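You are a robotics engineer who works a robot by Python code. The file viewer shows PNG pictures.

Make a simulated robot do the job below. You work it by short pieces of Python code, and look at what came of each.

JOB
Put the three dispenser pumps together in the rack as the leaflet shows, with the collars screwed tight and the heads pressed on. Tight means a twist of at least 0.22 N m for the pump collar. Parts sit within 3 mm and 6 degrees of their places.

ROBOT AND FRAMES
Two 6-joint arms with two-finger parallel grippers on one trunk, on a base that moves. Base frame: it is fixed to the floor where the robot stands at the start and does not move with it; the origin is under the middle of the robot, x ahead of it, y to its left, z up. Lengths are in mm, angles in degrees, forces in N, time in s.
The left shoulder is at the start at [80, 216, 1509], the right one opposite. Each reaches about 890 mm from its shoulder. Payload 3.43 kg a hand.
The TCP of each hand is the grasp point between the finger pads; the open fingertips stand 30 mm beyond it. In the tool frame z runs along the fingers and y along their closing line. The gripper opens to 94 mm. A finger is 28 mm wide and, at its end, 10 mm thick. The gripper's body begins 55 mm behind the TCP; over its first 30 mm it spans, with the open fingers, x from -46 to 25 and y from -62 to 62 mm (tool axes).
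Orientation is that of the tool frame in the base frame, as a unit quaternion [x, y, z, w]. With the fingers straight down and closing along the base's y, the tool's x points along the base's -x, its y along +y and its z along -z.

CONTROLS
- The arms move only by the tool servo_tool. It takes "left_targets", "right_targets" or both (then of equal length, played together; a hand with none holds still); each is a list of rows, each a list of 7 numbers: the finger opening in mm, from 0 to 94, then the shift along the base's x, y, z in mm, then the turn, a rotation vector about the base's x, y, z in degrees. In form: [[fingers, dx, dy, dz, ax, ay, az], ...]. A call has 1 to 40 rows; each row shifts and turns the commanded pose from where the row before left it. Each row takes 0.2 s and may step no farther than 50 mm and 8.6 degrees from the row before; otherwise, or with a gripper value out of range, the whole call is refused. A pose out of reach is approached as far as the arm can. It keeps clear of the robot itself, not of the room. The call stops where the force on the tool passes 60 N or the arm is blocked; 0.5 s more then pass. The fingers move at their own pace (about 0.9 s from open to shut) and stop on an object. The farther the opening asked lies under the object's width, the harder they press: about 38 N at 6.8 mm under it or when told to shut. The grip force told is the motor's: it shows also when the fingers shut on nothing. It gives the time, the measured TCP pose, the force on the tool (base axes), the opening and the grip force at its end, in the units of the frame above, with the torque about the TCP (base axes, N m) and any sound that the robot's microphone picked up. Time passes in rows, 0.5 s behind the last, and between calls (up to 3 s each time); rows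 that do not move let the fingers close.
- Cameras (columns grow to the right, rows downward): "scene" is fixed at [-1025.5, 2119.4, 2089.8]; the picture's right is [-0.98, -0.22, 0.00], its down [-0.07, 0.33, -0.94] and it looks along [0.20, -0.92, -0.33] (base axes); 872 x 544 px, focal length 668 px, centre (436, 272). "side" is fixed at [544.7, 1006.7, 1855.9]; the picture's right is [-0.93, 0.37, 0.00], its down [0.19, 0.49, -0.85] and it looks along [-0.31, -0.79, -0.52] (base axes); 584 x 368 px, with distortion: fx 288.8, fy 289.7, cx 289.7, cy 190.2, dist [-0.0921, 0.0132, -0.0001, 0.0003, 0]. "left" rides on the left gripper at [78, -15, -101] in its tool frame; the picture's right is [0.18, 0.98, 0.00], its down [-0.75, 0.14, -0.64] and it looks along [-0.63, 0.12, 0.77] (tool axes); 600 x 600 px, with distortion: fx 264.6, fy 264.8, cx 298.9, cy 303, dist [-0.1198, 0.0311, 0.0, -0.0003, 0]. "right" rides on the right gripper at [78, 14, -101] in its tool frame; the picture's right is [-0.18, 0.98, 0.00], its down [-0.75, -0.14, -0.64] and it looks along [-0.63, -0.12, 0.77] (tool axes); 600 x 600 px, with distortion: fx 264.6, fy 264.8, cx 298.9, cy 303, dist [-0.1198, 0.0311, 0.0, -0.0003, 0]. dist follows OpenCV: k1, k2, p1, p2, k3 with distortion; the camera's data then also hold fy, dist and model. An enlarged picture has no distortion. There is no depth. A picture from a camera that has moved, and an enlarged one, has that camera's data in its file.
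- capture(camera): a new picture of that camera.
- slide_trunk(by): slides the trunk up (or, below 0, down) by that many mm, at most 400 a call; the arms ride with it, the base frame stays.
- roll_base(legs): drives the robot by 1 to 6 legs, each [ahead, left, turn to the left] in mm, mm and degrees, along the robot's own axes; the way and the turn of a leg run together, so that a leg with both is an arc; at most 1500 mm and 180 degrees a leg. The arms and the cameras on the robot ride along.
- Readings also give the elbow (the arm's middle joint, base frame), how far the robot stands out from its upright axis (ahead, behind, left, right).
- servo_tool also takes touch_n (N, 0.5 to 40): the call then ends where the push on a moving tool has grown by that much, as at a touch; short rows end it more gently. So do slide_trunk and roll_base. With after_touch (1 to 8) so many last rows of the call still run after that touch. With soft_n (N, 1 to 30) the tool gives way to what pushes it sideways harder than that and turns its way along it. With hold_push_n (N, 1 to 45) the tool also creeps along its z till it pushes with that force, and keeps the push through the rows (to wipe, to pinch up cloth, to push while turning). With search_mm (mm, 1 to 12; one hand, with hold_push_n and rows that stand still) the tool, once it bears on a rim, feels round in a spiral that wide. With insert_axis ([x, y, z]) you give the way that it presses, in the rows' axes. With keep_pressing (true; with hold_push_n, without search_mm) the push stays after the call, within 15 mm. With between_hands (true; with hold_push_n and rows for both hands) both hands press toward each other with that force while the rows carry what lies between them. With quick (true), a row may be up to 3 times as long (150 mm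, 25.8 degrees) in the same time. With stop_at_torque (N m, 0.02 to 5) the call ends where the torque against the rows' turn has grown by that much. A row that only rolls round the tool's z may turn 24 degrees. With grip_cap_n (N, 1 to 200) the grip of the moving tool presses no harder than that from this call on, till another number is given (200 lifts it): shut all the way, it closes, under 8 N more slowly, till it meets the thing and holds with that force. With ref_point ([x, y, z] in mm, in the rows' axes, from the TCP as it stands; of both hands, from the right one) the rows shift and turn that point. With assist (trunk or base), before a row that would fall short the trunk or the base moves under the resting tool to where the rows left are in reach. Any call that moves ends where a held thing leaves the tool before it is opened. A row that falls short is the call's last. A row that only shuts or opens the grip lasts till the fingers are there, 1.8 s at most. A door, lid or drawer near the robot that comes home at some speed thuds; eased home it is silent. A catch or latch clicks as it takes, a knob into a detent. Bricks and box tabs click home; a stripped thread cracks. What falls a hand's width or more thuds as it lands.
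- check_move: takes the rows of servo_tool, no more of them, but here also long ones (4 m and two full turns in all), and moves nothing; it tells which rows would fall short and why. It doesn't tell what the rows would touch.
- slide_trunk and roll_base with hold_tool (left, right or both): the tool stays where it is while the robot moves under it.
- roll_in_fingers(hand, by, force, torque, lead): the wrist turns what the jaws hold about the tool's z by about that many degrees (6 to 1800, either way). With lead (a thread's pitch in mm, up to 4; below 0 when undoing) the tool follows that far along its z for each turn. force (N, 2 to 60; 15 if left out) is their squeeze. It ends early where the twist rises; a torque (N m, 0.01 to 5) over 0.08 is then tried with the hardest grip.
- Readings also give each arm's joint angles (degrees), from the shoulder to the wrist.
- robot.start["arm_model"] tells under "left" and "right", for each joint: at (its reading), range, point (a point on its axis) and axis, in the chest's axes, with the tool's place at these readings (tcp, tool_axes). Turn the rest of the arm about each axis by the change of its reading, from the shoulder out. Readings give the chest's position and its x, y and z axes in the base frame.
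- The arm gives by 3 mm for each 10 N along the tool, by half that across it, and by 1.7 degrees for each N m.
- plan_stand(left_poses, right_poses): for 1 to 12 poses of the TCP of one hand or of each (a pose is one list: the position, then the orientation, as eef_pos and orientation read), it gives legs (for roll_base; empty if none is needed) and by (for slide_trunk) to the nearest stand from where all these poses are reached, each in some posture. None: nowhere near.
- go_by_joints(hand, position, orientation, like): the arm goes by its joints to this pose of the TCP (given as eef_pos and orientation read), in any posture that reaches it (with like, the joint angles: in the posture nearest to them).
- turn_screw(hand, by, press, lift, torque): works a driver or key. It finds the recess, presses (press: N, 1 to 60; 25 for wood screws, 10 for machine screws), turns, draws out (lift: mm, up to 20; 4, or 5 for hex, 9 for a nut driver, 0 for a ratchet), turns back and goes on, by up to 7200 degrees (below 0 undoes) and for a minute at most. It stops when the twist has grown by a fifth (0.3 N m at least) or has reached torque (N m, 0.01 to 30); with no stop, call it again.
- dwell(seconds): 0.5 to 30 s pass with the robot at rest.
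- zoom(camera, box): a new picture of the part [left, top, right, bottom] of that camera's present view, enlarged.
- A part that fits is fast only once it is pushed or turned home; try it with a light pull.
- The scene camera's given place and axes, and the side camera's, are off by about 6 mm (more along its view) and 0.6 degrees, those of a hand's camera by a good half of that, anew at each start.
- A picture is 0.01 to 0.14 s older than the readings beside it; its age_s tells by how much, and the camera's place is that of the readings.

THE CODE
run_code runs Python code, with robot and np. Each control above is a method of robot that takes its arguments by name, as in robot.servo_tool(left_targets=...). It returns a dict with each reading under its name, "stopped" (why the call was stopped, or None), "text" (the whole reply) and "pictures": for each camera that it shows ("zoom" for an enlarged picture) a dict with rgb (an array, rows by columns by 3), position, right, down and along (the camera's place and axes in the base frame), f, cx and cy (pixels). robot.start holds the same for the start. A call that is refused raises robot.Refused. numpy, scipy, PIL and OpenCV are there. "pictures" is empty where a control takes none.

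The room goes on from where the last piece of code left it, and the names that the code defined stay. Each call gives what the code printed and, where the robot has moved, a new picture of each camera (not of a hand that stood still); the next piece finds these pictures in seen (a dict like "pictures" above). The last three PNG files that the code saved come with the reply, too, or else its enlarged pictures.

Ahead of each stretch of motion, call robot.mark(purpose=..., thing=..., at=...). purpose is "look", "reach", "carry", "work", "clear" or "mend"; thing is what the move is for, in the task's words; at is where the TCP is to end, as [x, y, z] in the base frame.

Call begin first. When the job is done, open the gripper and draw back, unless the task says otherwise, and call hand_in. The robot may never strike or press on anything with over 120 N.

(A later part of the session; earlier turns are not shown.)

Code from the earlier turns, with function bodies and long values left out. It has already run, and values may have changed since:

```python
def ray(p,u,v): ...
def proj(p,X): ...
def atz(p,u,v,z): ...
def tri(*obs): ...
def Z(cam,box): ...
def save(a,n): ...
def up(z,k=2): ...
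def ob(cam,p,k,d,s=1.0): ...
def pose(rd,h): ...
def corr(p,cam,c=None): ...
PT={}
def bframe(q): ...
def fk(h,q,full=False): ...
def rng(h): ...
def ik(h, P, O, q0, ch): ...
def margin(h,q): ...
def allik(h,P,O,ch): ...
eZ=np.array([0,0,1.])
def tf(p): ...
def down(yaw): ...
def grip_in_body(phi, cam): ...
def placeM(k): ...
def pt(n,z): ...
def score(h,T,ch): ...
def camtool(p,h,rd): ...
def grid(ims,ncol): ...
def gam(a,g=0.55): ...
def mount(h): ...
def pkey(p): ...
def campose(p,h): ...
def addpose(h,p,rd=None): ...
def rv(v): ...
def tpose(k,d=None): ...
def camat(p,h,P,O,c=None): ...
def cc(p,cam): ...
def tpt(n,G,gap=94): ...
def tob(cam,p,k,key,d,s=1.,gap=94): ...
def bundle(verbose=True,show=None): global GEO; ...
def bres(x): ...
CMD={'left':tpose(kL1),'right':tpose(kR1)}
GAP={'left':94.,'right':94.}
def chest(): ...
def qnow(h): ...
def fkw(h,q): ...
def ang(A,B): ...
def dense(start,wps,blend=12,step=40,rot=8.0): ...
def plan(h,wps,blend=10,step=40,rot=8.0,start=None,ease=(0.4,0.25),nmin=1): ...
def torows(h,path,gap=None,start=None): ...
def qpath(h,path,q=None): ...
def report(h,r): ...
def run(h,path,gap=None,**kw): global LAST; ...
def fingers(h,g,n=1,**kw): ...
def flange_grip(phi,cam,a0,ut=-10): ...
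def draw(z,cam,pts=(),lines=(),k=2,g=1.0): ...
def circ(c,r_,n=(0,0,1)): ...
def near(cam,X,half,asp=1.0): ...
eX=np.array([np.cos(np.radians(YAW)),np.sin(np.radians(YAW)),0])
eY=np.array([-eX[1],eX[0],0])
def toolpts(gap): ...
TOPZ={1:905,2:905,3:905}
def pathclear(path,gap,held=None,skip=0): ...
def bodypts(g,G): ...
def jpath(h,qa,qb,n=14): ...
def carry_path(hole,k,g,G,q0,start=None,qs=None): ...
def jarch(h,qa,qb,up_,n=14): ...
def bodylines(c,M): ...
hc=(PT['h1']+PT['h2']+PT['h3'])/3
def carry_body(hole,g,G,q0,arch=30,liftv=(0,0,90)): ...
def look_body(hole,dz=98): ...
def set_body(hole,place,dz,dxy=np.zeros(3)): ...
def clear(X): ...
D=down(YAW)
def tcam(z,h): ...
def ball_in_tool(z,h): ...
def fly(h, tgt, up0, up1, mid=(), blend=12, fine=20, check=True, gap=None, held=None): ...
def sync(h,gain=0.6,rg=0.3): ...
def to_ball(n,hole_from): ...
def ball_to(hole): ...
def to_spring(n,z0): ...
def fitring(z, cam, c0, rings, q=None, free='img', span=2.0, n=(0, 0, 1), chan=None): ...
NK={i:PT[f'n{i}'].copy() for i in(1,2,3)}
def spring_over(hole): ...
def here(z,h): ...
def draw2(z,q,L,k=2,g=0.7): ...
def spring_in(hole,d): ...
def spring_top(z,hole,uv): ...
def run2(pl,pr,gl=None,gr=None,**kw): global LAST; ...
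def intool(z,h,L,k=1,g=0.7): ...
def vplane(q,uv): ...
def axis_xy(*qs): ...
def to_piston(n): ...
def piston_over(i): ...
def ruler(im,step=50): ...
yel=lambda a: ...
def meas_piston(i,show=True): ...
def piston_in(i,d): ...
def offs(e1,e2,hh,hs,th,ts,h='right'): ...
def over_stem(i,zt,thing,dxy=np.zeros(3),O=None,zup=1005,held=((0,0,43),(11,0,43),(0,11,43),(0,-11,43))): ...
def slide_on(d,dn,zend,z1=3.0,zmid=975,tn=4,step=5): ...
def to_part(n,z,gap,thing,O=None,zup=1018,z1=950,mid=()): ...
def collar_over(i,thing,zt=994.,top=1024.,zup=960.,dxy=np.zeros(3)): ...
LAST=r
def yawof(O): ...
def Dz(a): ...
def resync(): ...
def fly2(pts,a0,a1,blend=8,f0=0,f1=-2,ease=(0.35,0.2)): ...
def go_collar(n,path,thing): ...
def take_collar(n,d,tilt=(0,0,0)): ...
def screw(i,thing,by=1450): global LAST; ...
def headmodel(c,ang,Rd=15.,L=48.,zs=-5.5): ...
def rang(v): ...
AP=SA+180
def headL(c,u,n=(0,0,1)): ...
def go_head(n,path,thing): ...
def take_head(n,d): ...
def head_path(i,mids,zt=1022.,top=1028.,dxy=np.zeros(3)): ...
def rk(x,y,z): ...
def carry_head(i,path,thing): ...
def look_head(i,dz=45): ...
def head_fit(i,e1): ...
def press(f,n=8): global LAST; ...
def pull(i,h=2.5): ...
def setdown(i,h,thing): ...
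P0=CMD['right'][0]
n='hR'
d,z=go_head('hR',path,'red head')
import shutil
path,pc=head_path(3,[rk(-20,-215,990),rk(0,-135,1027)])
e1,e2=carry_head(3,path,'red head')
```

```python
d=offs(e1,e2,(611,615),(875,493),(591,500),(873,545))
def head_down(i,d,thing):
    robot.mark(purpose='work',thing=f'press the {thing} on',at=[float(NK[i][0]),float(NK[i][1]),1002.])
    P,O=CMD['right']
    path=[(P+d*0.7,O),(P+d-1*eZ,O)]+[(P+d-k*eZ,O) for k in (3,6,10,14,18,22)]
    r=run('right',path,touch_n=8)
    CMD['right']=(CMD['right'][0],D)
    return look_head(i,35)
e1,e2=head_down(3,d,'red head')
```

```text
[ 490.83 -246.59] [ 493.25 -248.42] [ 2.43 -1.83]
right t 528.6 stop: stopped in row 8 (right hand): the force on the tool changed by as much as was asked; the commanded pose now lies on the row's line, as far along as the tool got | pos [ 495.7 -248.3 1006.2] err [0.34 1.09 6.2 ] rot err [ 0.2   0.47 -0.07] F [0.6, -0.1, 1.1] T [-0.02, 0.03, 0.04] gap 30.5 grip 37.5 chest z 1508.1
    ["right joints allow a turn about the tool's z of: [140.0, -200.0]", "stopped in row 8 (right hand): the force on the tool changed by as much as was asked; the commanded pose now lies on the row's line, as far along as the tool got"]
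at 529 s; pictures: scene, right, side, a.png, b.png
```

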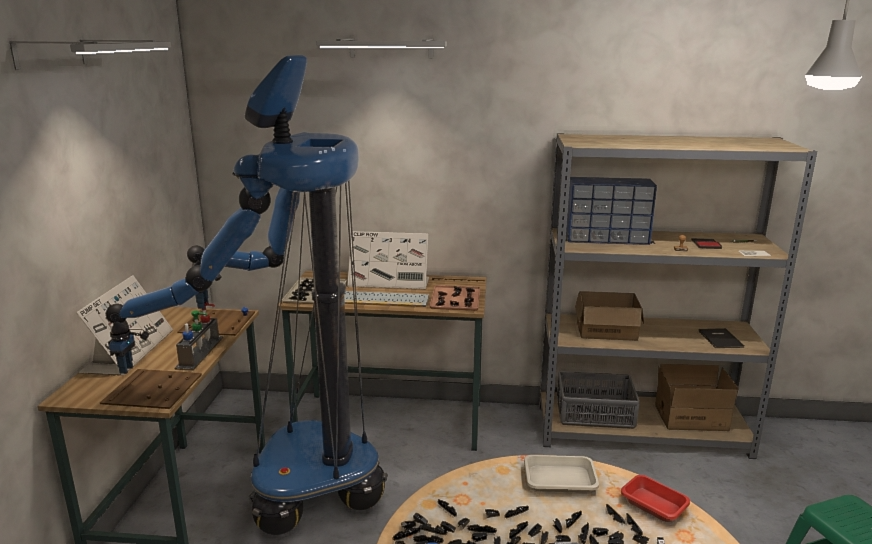

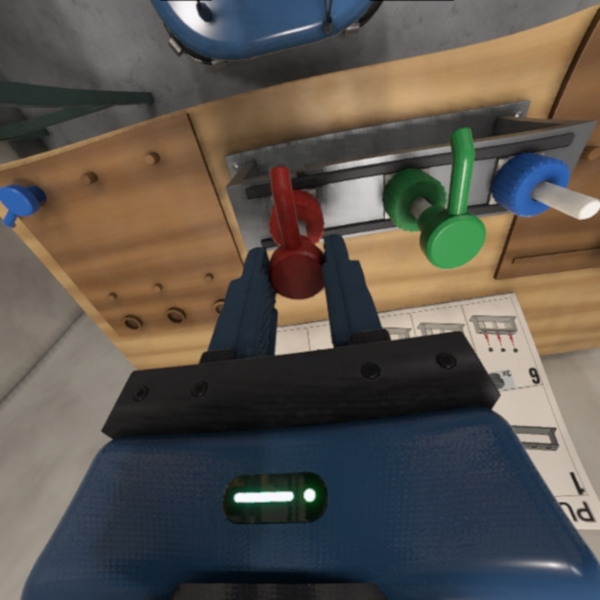

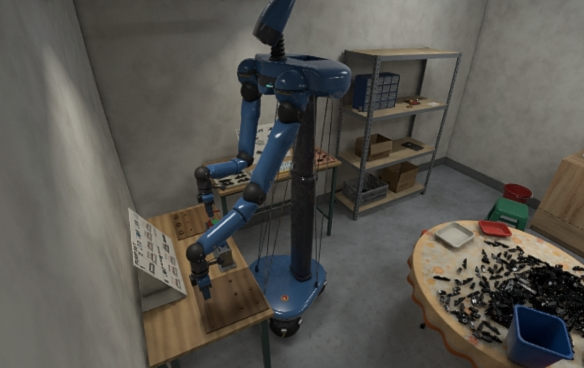

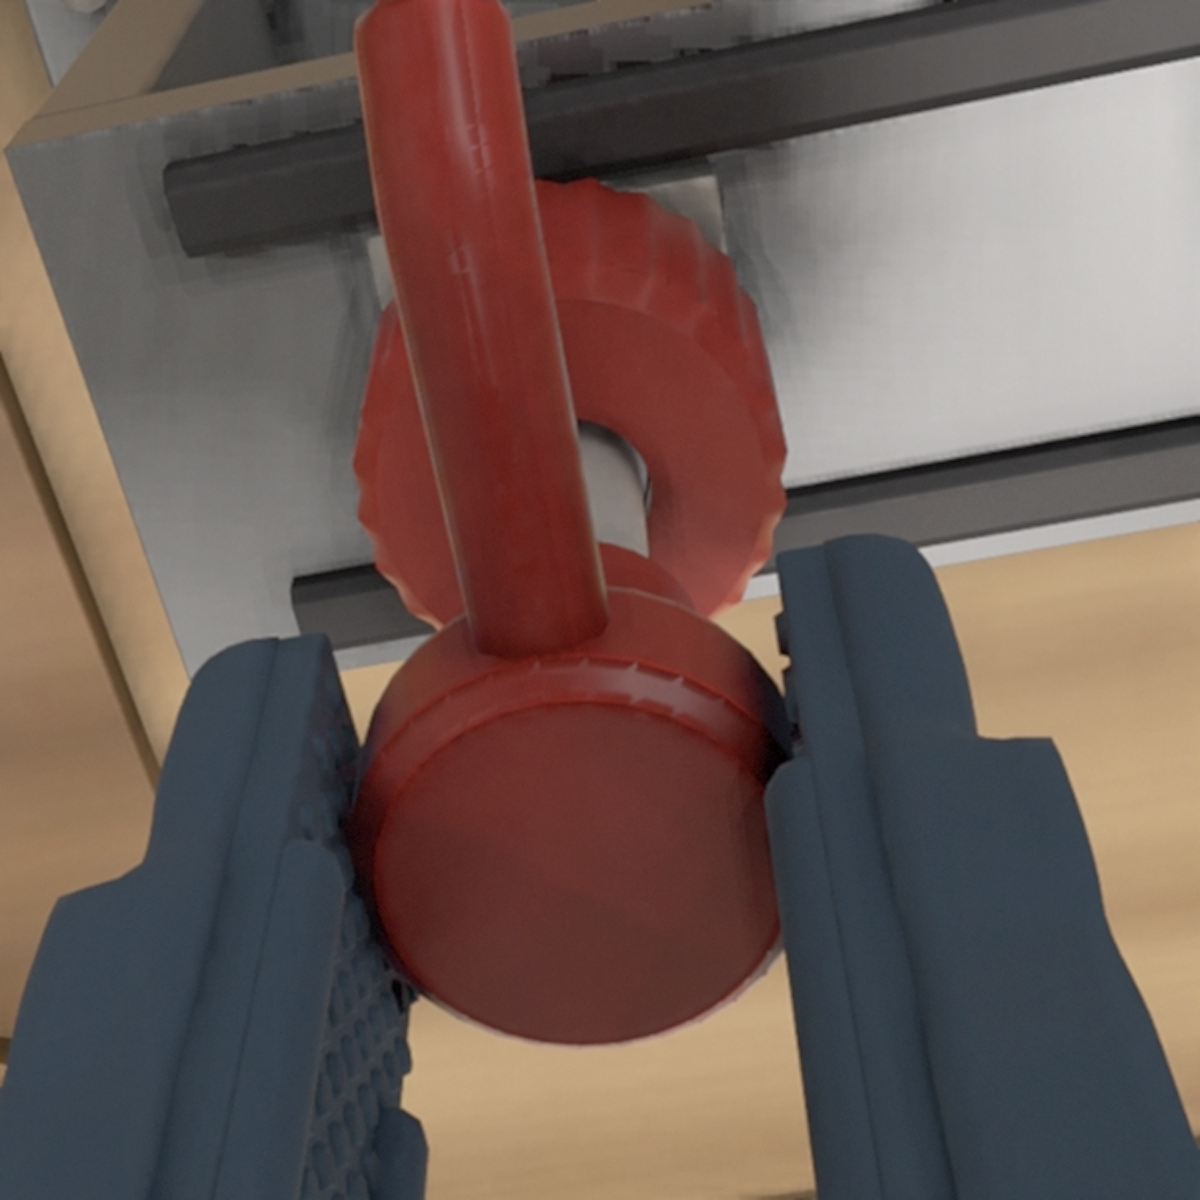

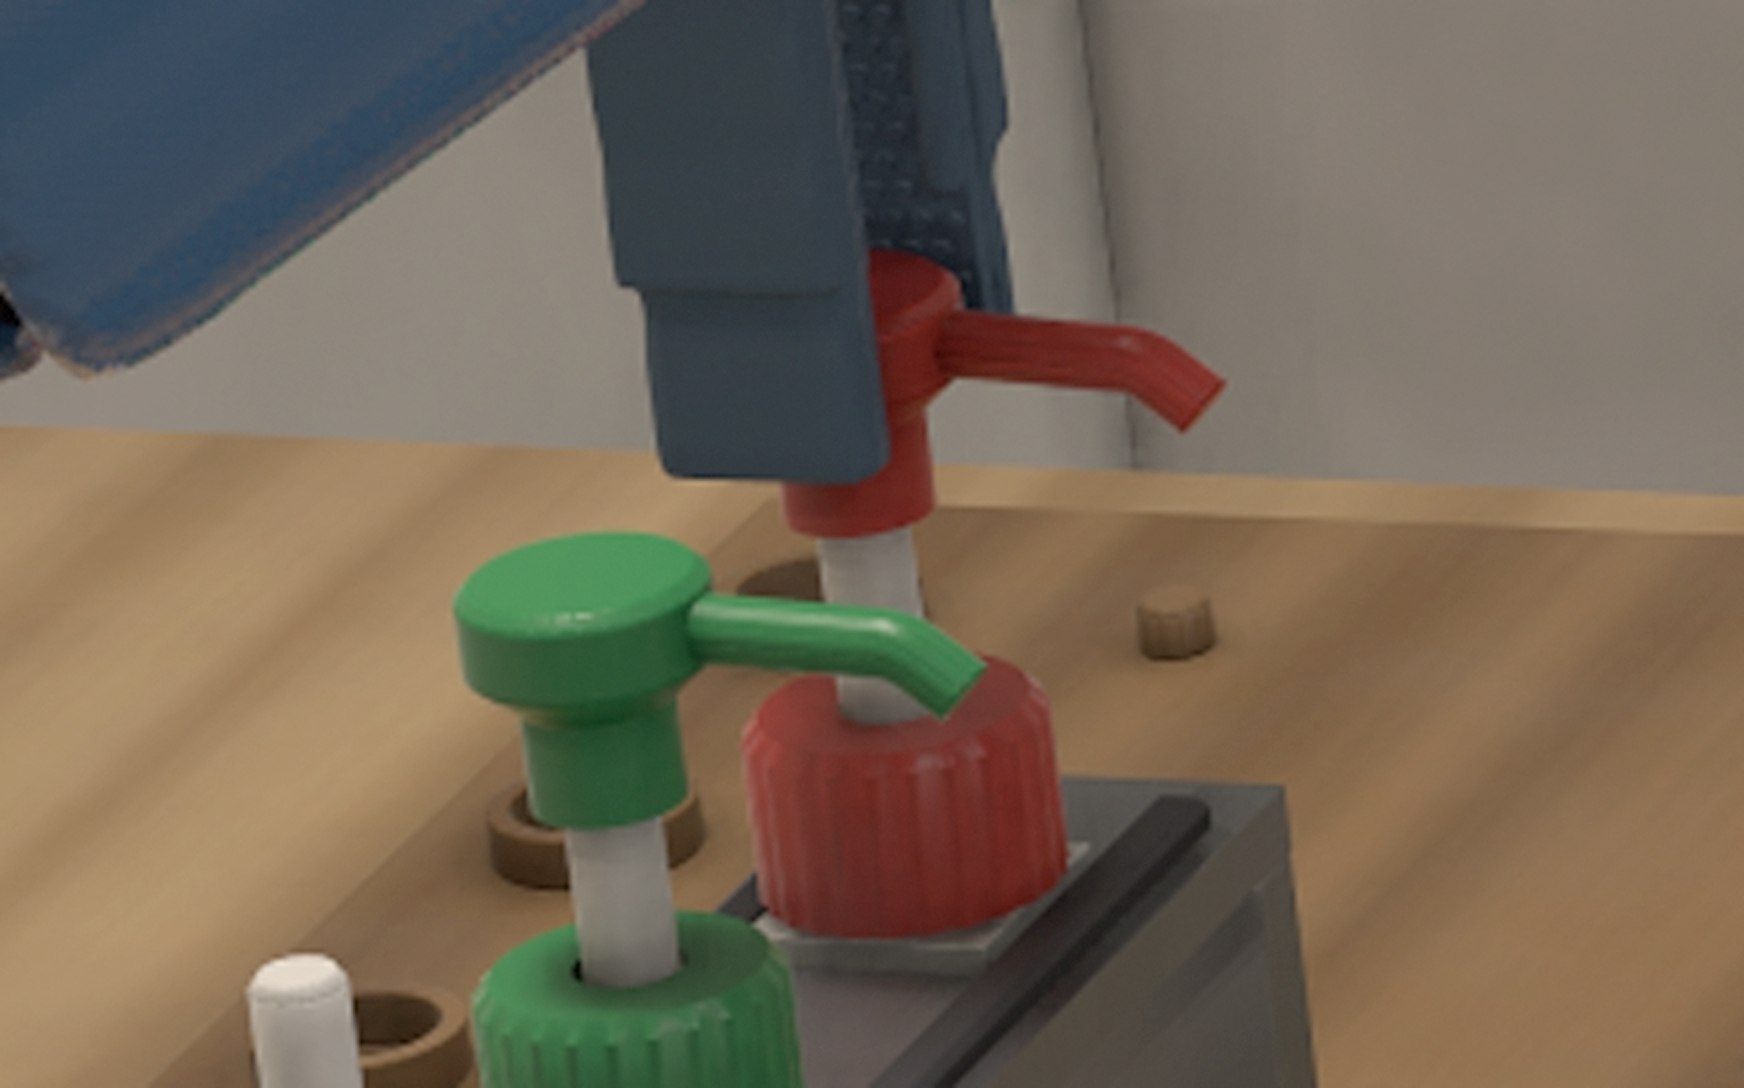

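```python
r=press(30)
def pull(i,h):
    b=near('scene',NK[i]+[0,0,35],16)
    P,O=CMD['right']
    r=run('right',[(P+h/2*eZ,O),(P+h*eZ,O)])
    a=near('scene',NK[i]+[0,0,35],16)
    save(np.hstack([gam(up(b),0.7)[:,560:1300],gam(up(a),0.7)[:,560:1300]]),'a.png'); return P,b,a
if 'snap' in r['text']: Pseat,b,a=pull(3,5.0)
else: look_head(3,35)
```

```text
time_s: 530.3
right_eef_pos: [495.3, -247.5, 1000.9]
right_orientation: [-0.06, 0.998, 0.004, 0.002]
right_ft_force: [-1.2, -0.5, 29.8]
right_mean force: [-0.94, -1.25, 21.14]
right_torque: [-0.07, 0.1, 0.0]
right_finger_gap: 30.5
right_grip_force: 37.8
right_joint angles: [-30.8, 9.5, 0.0, 95.8, 0.4, -105.0, 31.1]
right_elbow: [248.2, -443.5, 1157.5]
right joints allow a turn about the tool's z of: [140.0, -200.0]
heard: snap
right t 531.0 stop: None | pos [ 495.1 -247.6 1001.1] err [-0.2 -0.1 -4.8] rot err [ 0.35 -0.09 -0.07] F [-0.1, -0.8, 18.5] T [-0.09, 0.02, -0.02] gap 30.5 grip 36.6 chest z 1507.9
    ["right joints allow a turn about the tool's z of: [140.0, -200.0]"]
at 531 s; pictures: scene, right, side, a.png
```

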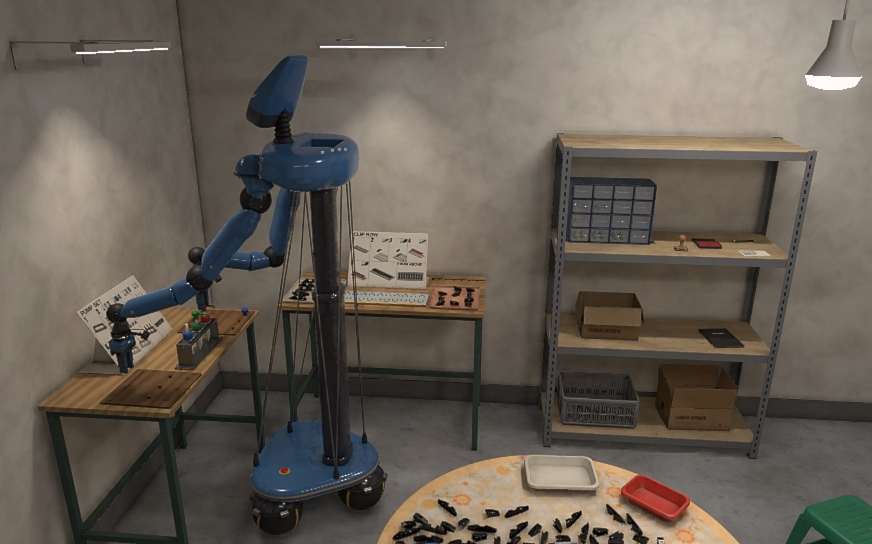

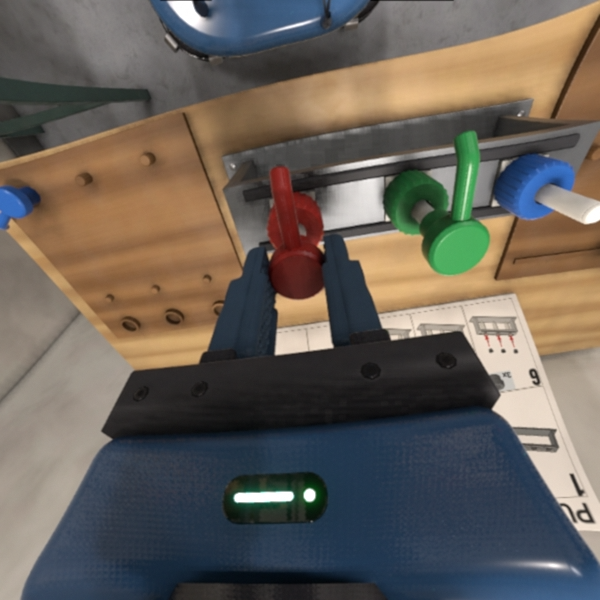

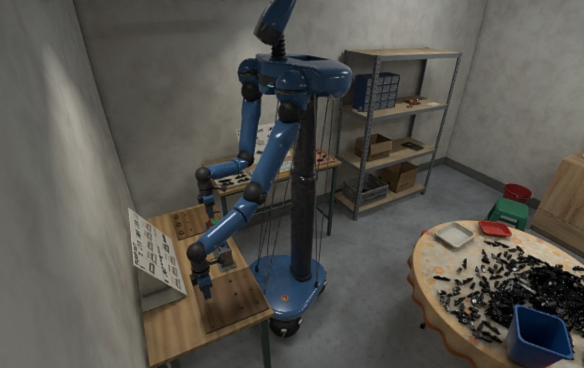

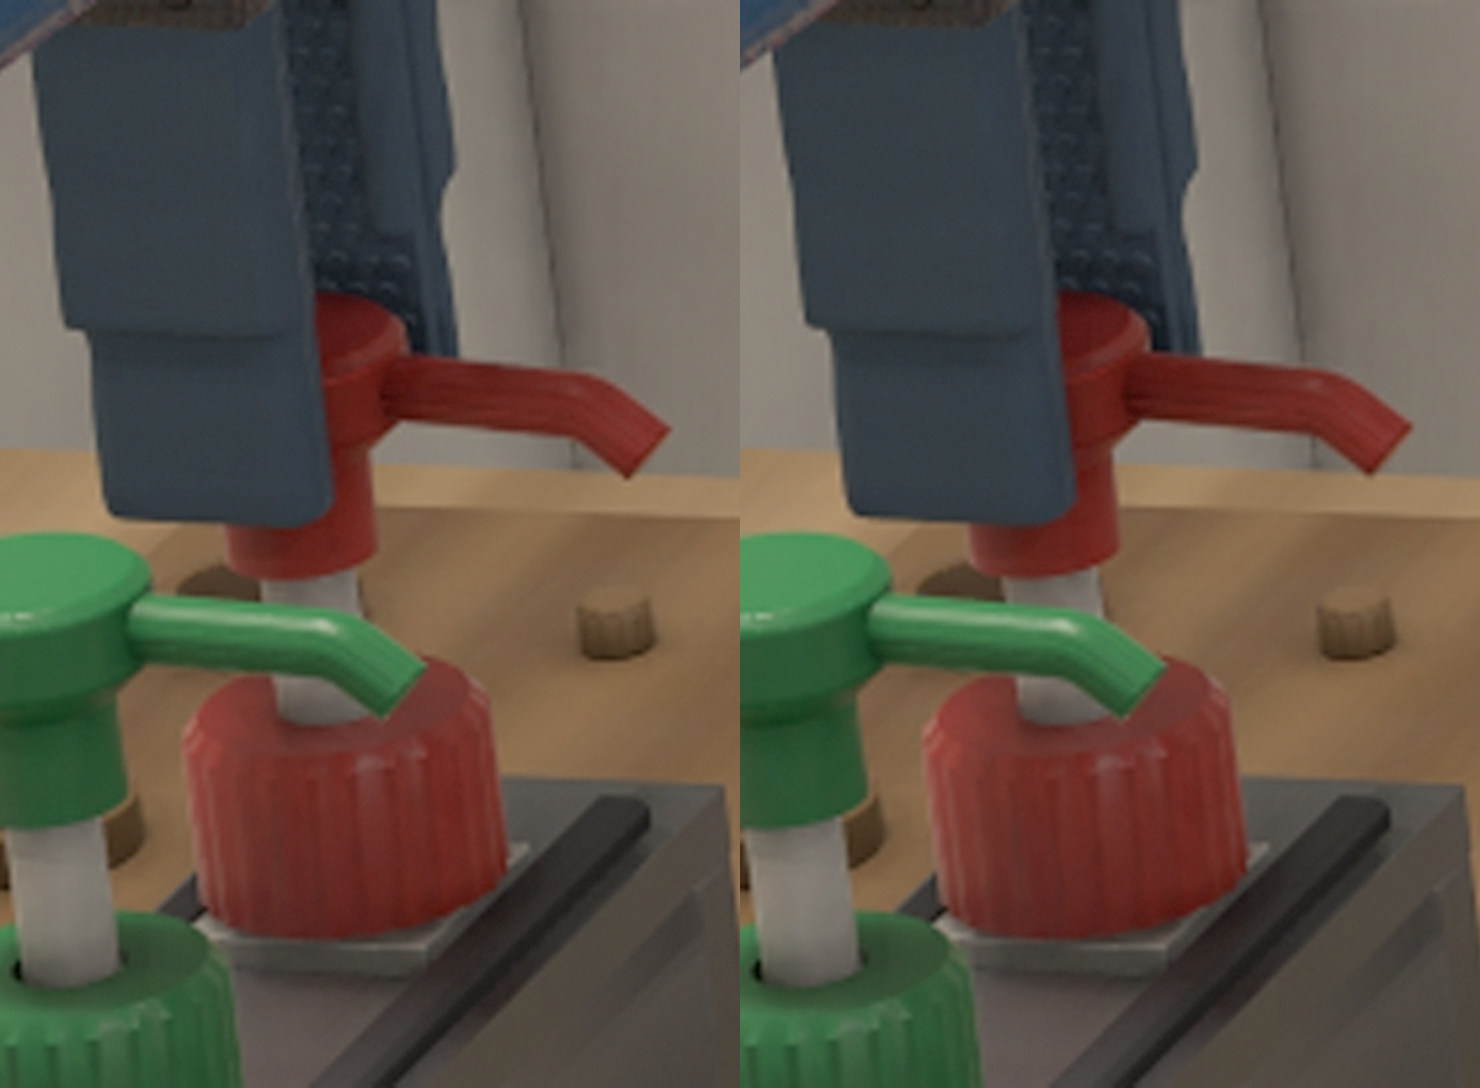

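```python
Pseat,b,a=pull(3,11.0)
CMD['right']=(np.array(LAST['right_eef_pos'],float),D)
```

```text
right t 531.9 stop: None | pos [ 495.5 -249.1 1004. ] err [  0.2  -1.6 -12.9] rot err [ 0.32  0.36 -0.07] F [-0.2, 0.2, -1.0] T [0.04, 0.0, -0.01] gap 30.5 grip 37.2 chest z 1507.4
    ["right joints allow a turn about the tool's z of: [140.0, -200.0]"]
at 532 s; pictures: scene, side, a.png
```

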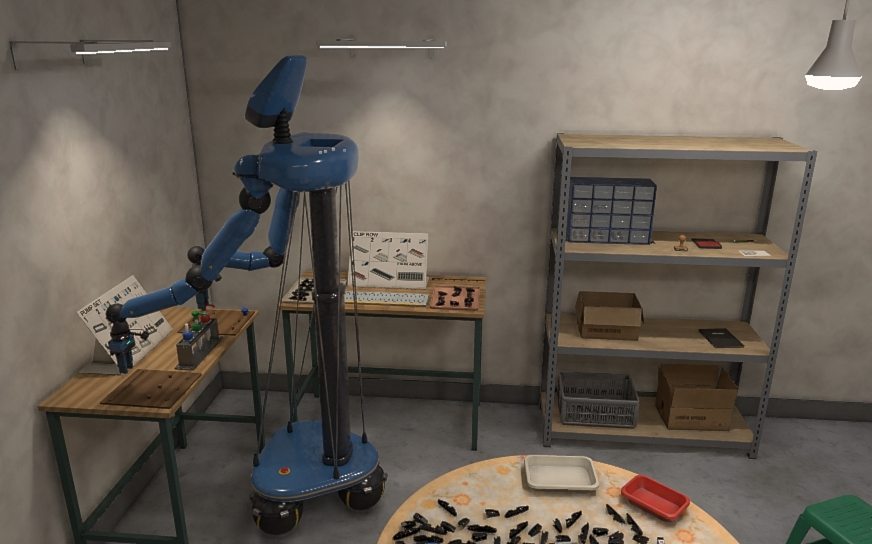

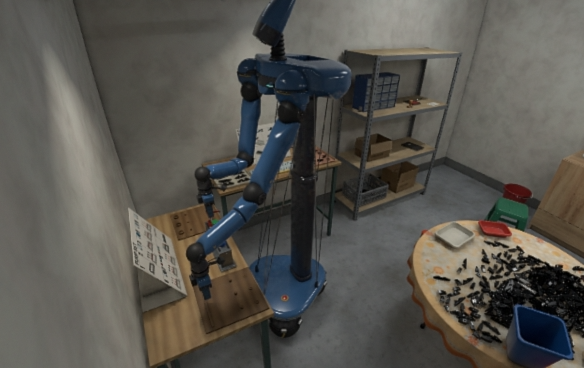

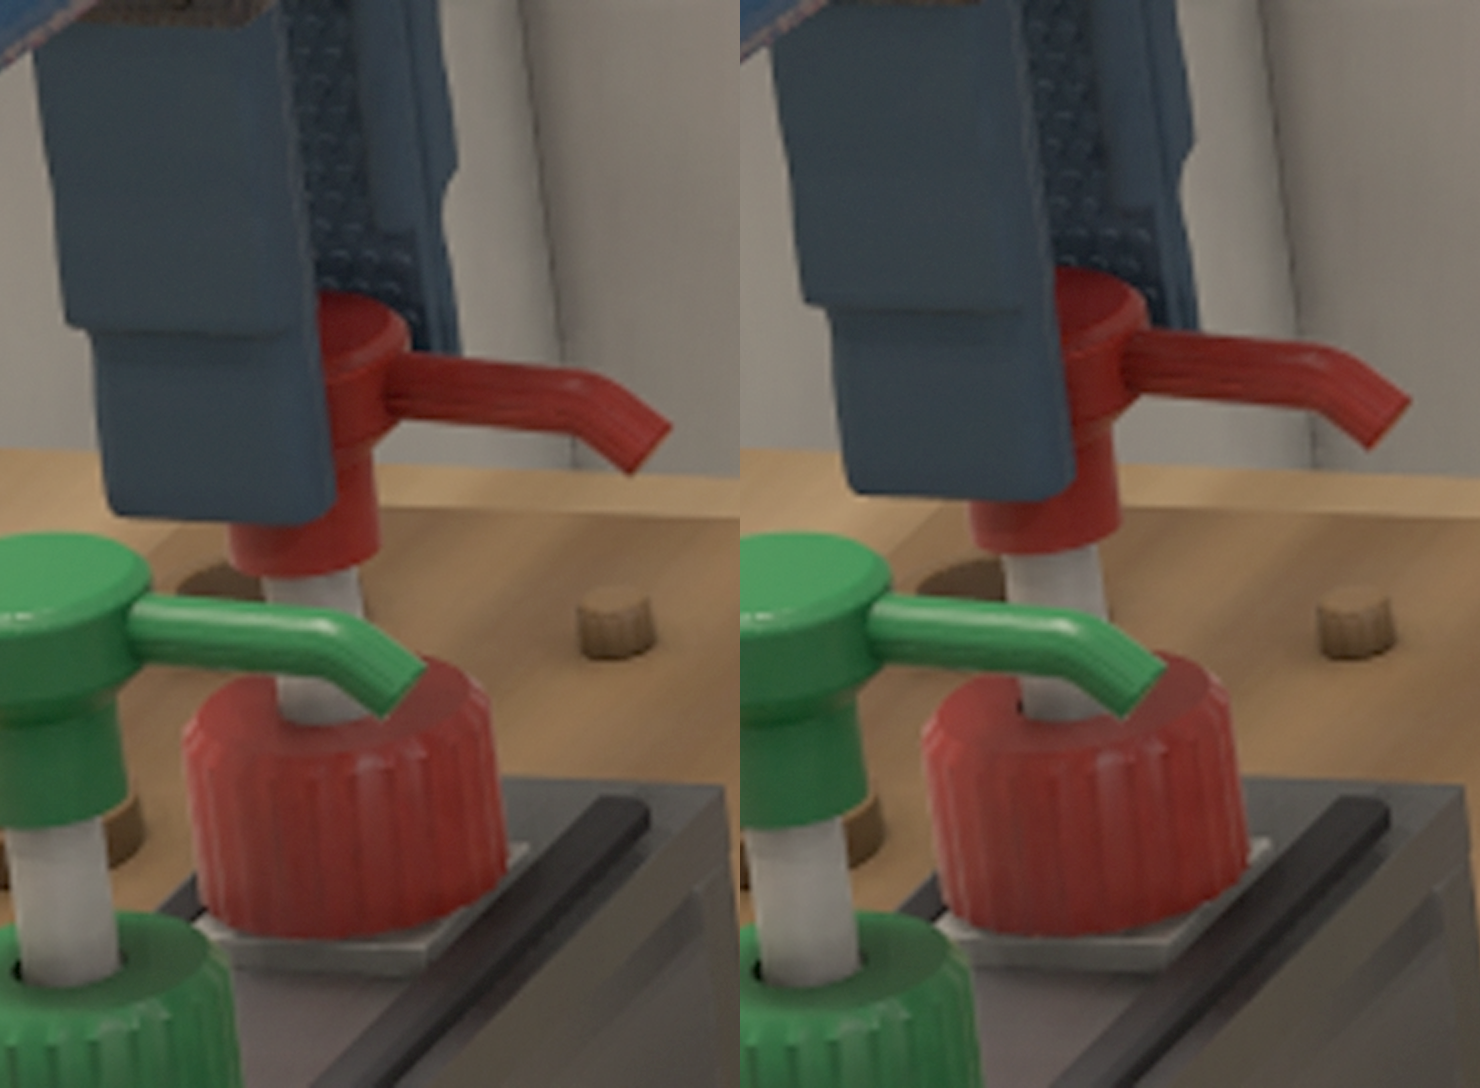

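```python
setdown(3,2.3,'red head')
```

```text
right t 533.8 stop: None | pos [ 494.9 -247.9 1001.6] err [-0.6  1.2 -0.1] rot err [ 0.32  0.36 -0.07] F [0.8, -0.4, 0.3] T [0.0, 0.01, 0.02] gap 48.4 grip 0.0 chest z 1507.5
    ["right joints allow a turn about the tool's z of: [140.0, -200.0]"]
[ 494.26 -248.52  988.  ] 0.5202375816085703
at 534 s; pictures: scene, right, side, a.png, b.png
```

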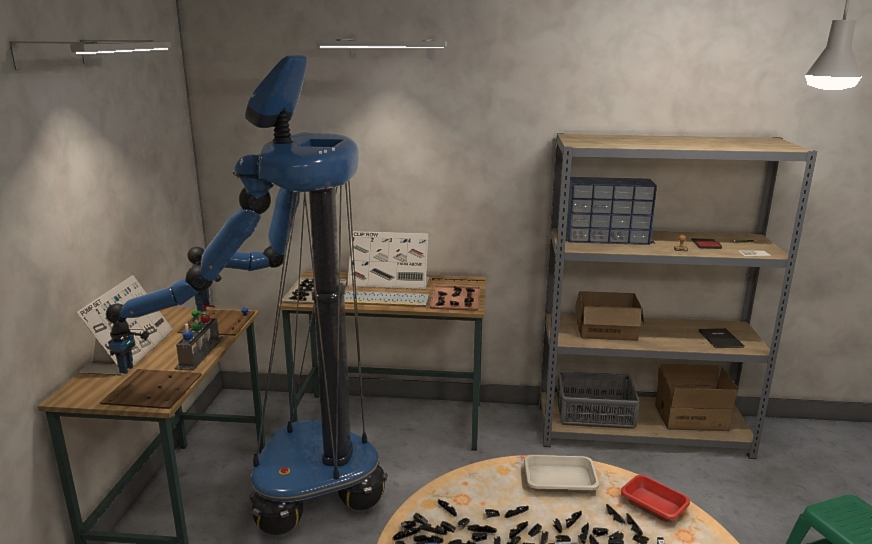

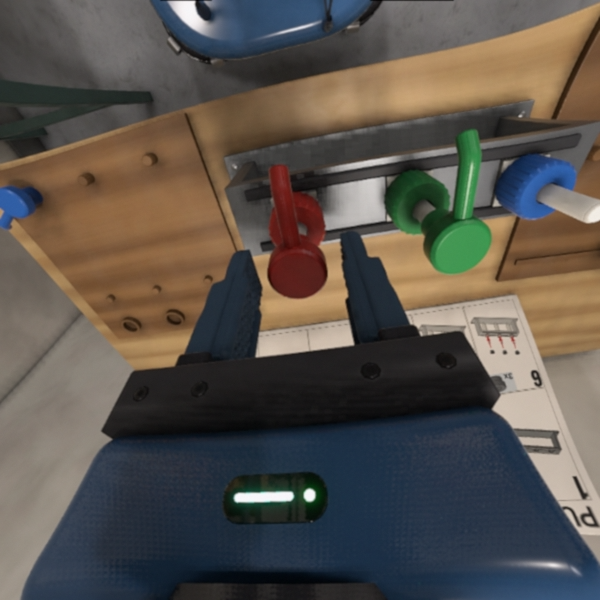

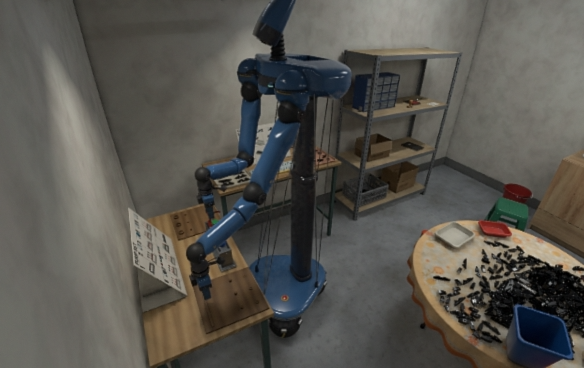

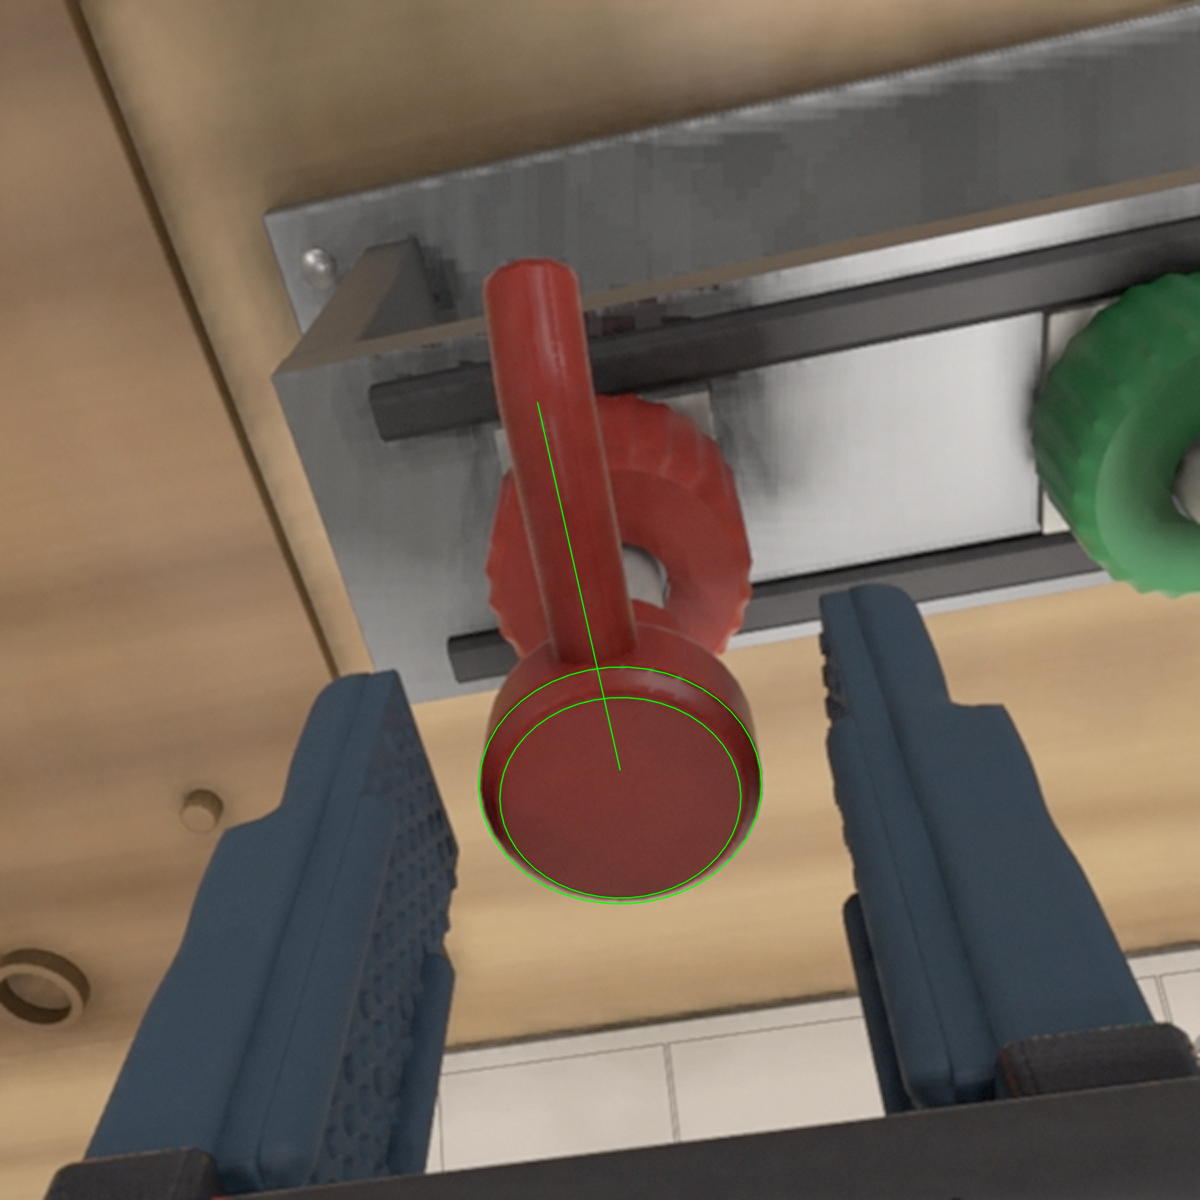

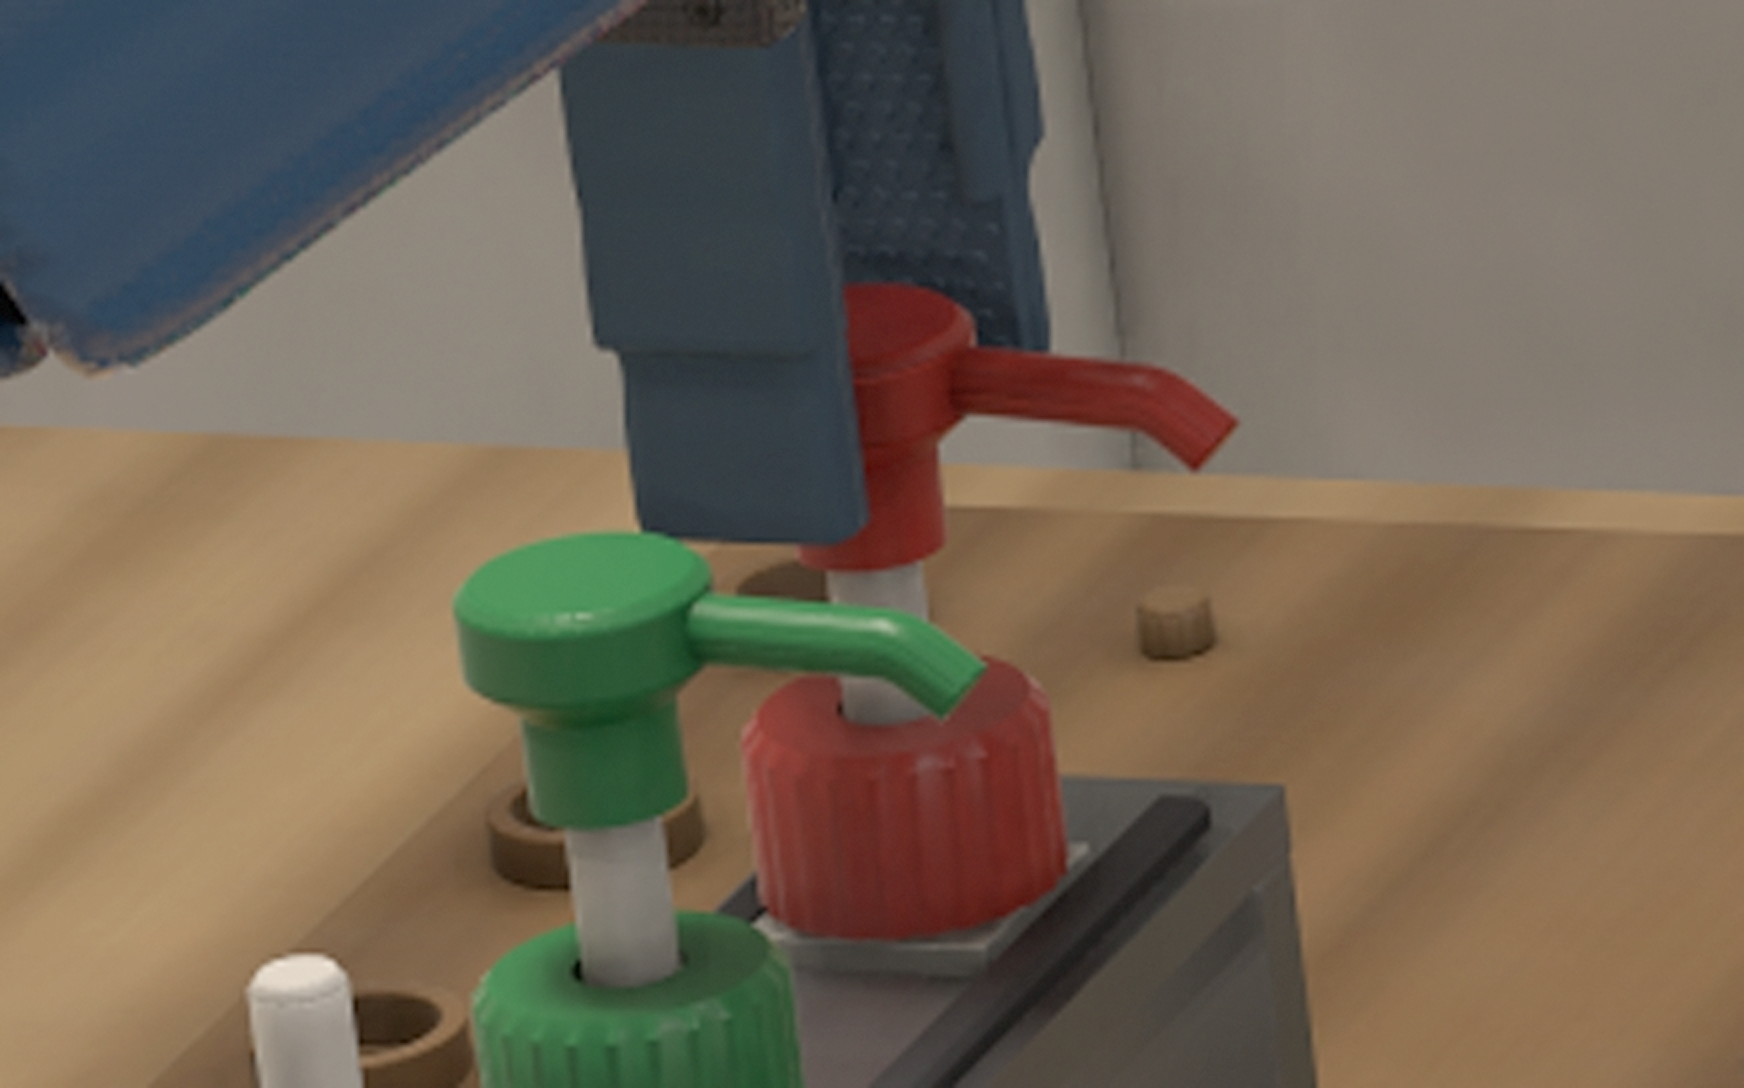

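```python
TOPZ[3]=990
P0=CMD['right'][0]; n='hB'
path=fly2([np.r_[P0[:2],1029],rk(12,-140,1029),rk(-20,-270,975),np.r_[PT[n][:2],905],np.r_[PT[n][:2],853]],0,AP,f0=1,blend=6)
pc=pathclear(path[:-3],48,skip=3); print(np.array([p for p,o in path[:5]])-P0,pc); assert min(v[0] for v in pc.values())>=5
d,z=go_head('hB',path,'blue head')
```

```text
20 rows; margin 3.8 every row is in reach
[[  0.    -0.01  13.35]
 [  2.89  -9.69  27.3 ]
 [  9.29 -31.12  27.3 ]
 [ 14.99 -52.48  26.63]
 [ 12.92 -73.11  18.66]] {'table': (62, 16), 'rack': (75, 6), 'top1': (173, 3), 'top2': (87, 3), 'top3': (9, 3), 'leaf': (247, 7)}
right t 538.2 stop: None | pos [ 474.8 -554.3  851.9] err [ 0.05  0.49 -1.1 ] rot err [-0.2   0.11 -0.39] F [-0.8, -1.2, 0.1] T [-0.02, -0.02, -0.01] gap 48.4 grip 0.1 chest z 1507.5
    ["right joints allow a turn about the tool's z of: [300.0, -40.0]"]
   sync [-0.52  0.43 -1.47] [-0.2   0.09 -0.34]
[ 475.93 -554.42  838.84] [1.34 0.25 0.  ] 0.38543295769661556
at 538 s; pictures: scene, right, side, a.png
```

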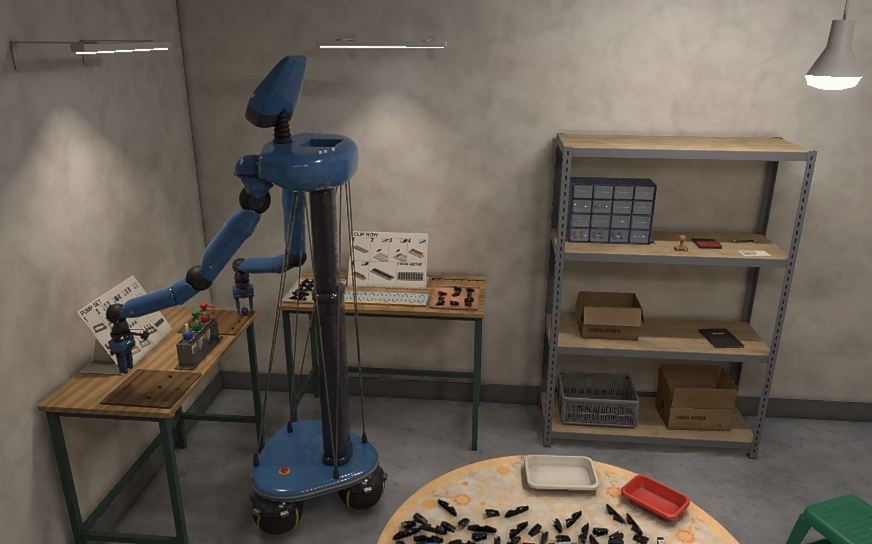

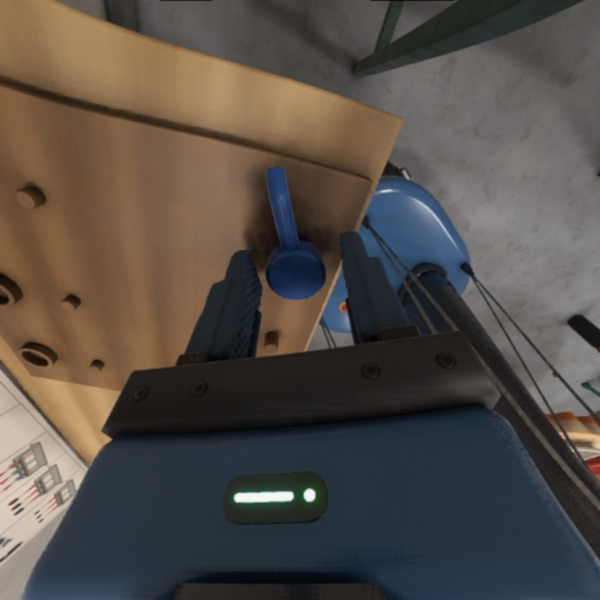

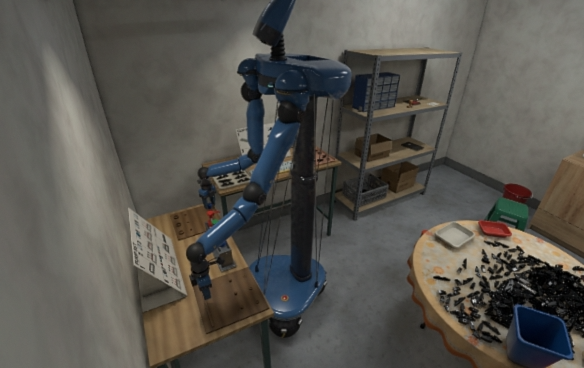

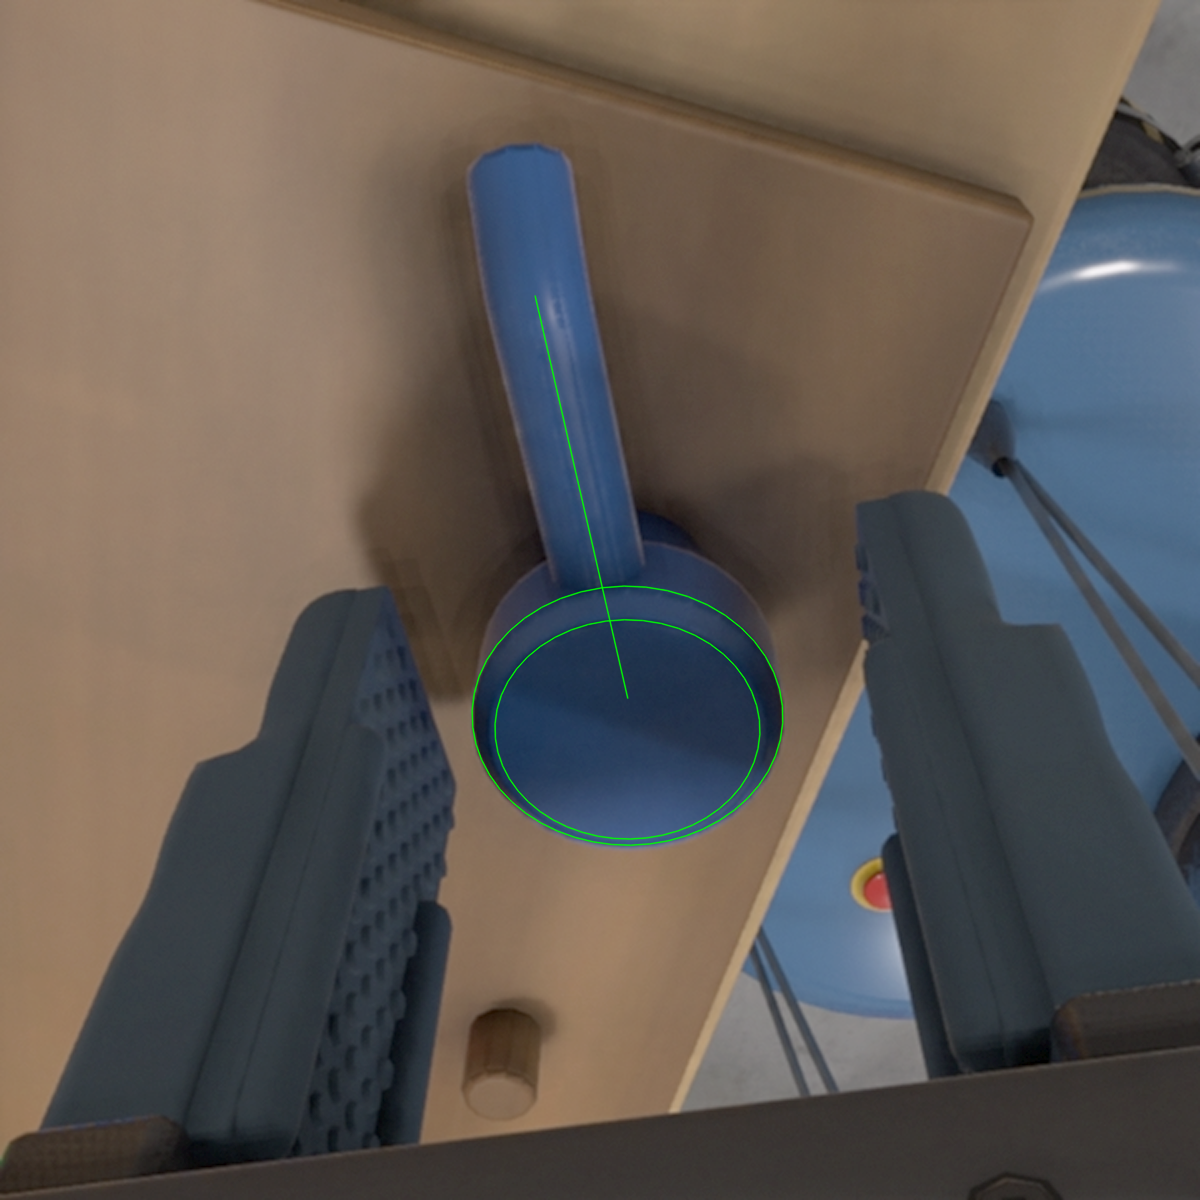

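```python
P0=np.r_[PT['hB'][:2],CMD['right'][0][2]]
zh=take_head('hB',d); shutil.copy('a.png','c.png')
assert 29<LAST['right_finger_gap']<32.5 and LAST['right_grip_force']>25 and not LAST['stopped']
path,pc=head_path(1,[rk(30,-240,995),rk(75,-130,1029),rk(75,10,1029),rk(40,68,1029)])
print(np.array([np.r_[(p-hc)@eX,(p-hc)@eY,p[2],yawof(o)] for p,o in path]))
assert min(v[0] for v in pc.values())>=4
e1,e2=carry_head(1,path,'blue head')
ct,cw,qt,qw=head_fit(1,e1)
```

```text
right t 539.8 stop: None | pos [ 475.7 -554.1  852.6] err [0.95 0.69 0.04] rot err [-0.2   0.11  0.02] F [-0.4, 1.1, -0.3] T [-0.03, 0.05, 0.02] gap 30.4 grip 36.9 chest z 1507.5
    ["right joints allow a turn about the tool's z of: [300.0, -40.0]"]
19 rows; margin 7.2 every row is in reach
[[ 0.   -0.   13.98]
 [ 0.    0.01 41.93]
 [ 7.71 18.26 71.75]] {'table': (87, 3), 'rack': (75, 8), 'top1': (15, 15), 'top2': (10, 13), 'top3': (16, 12), 'leaf': (204, 10)}
[[ -54.69 -387.59  866.54  115.9 ]
 [ -54.69 -387.58  894.49  115.9 ]
 [ -44.82 -370.39  924.32  111.39]
 [ -27.37 -339.97  940.81  103.4 ]
 [  -9.91 -309.55  957.3    95.41]
 [   7.54 -279.13  973.79   87.42]
 [  24.98 -248.68  990.24   79.44]
 [  40.07 -215.39 1002.61   71.45]
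 [  54.18 -180.9  1013.27   63.46]
 [  68.28 -146.41 1023.92   55.48]
 [  75.   -109.69 1029.     47.49]
 [  75.    -70.93 1029.     39.5 ]
 [  75.    -32.18 1029.     31.52]
 [  74.14    6.34 1029.     23.53]
 [  56.74   40.25 1029.     15.54]
 [  39.77   65.72 1028.94    9.15]
 [  20.08   76.96 1028.49    4.36]
 [   5.95   83.32 1027.05    1.17]
 [   0.78   85.64 1022.      0.  ]]
right t 544.0 stop: None | pos [ 472.5  -76.6 1023. ] err [-0.05  1.73  1.  ] rot err [-0.01  0.11  0.16] F [1.0, 0.4, -0.6] T [0.01, 0.01, -0.06] gap 30.4 grip 37.3 chest z 1507.5
    ["right joints allow a turn about the tool's z of: [120.0, -220.0]"]
disc in tool [-0.89 -0.54 14.  ] 0.4213161443454797 collar [470.98 -77.9  933.8 ] 0.16026445669677422
at 544 s; pictures: scene, right, side, c.png, b.png, a.png
```

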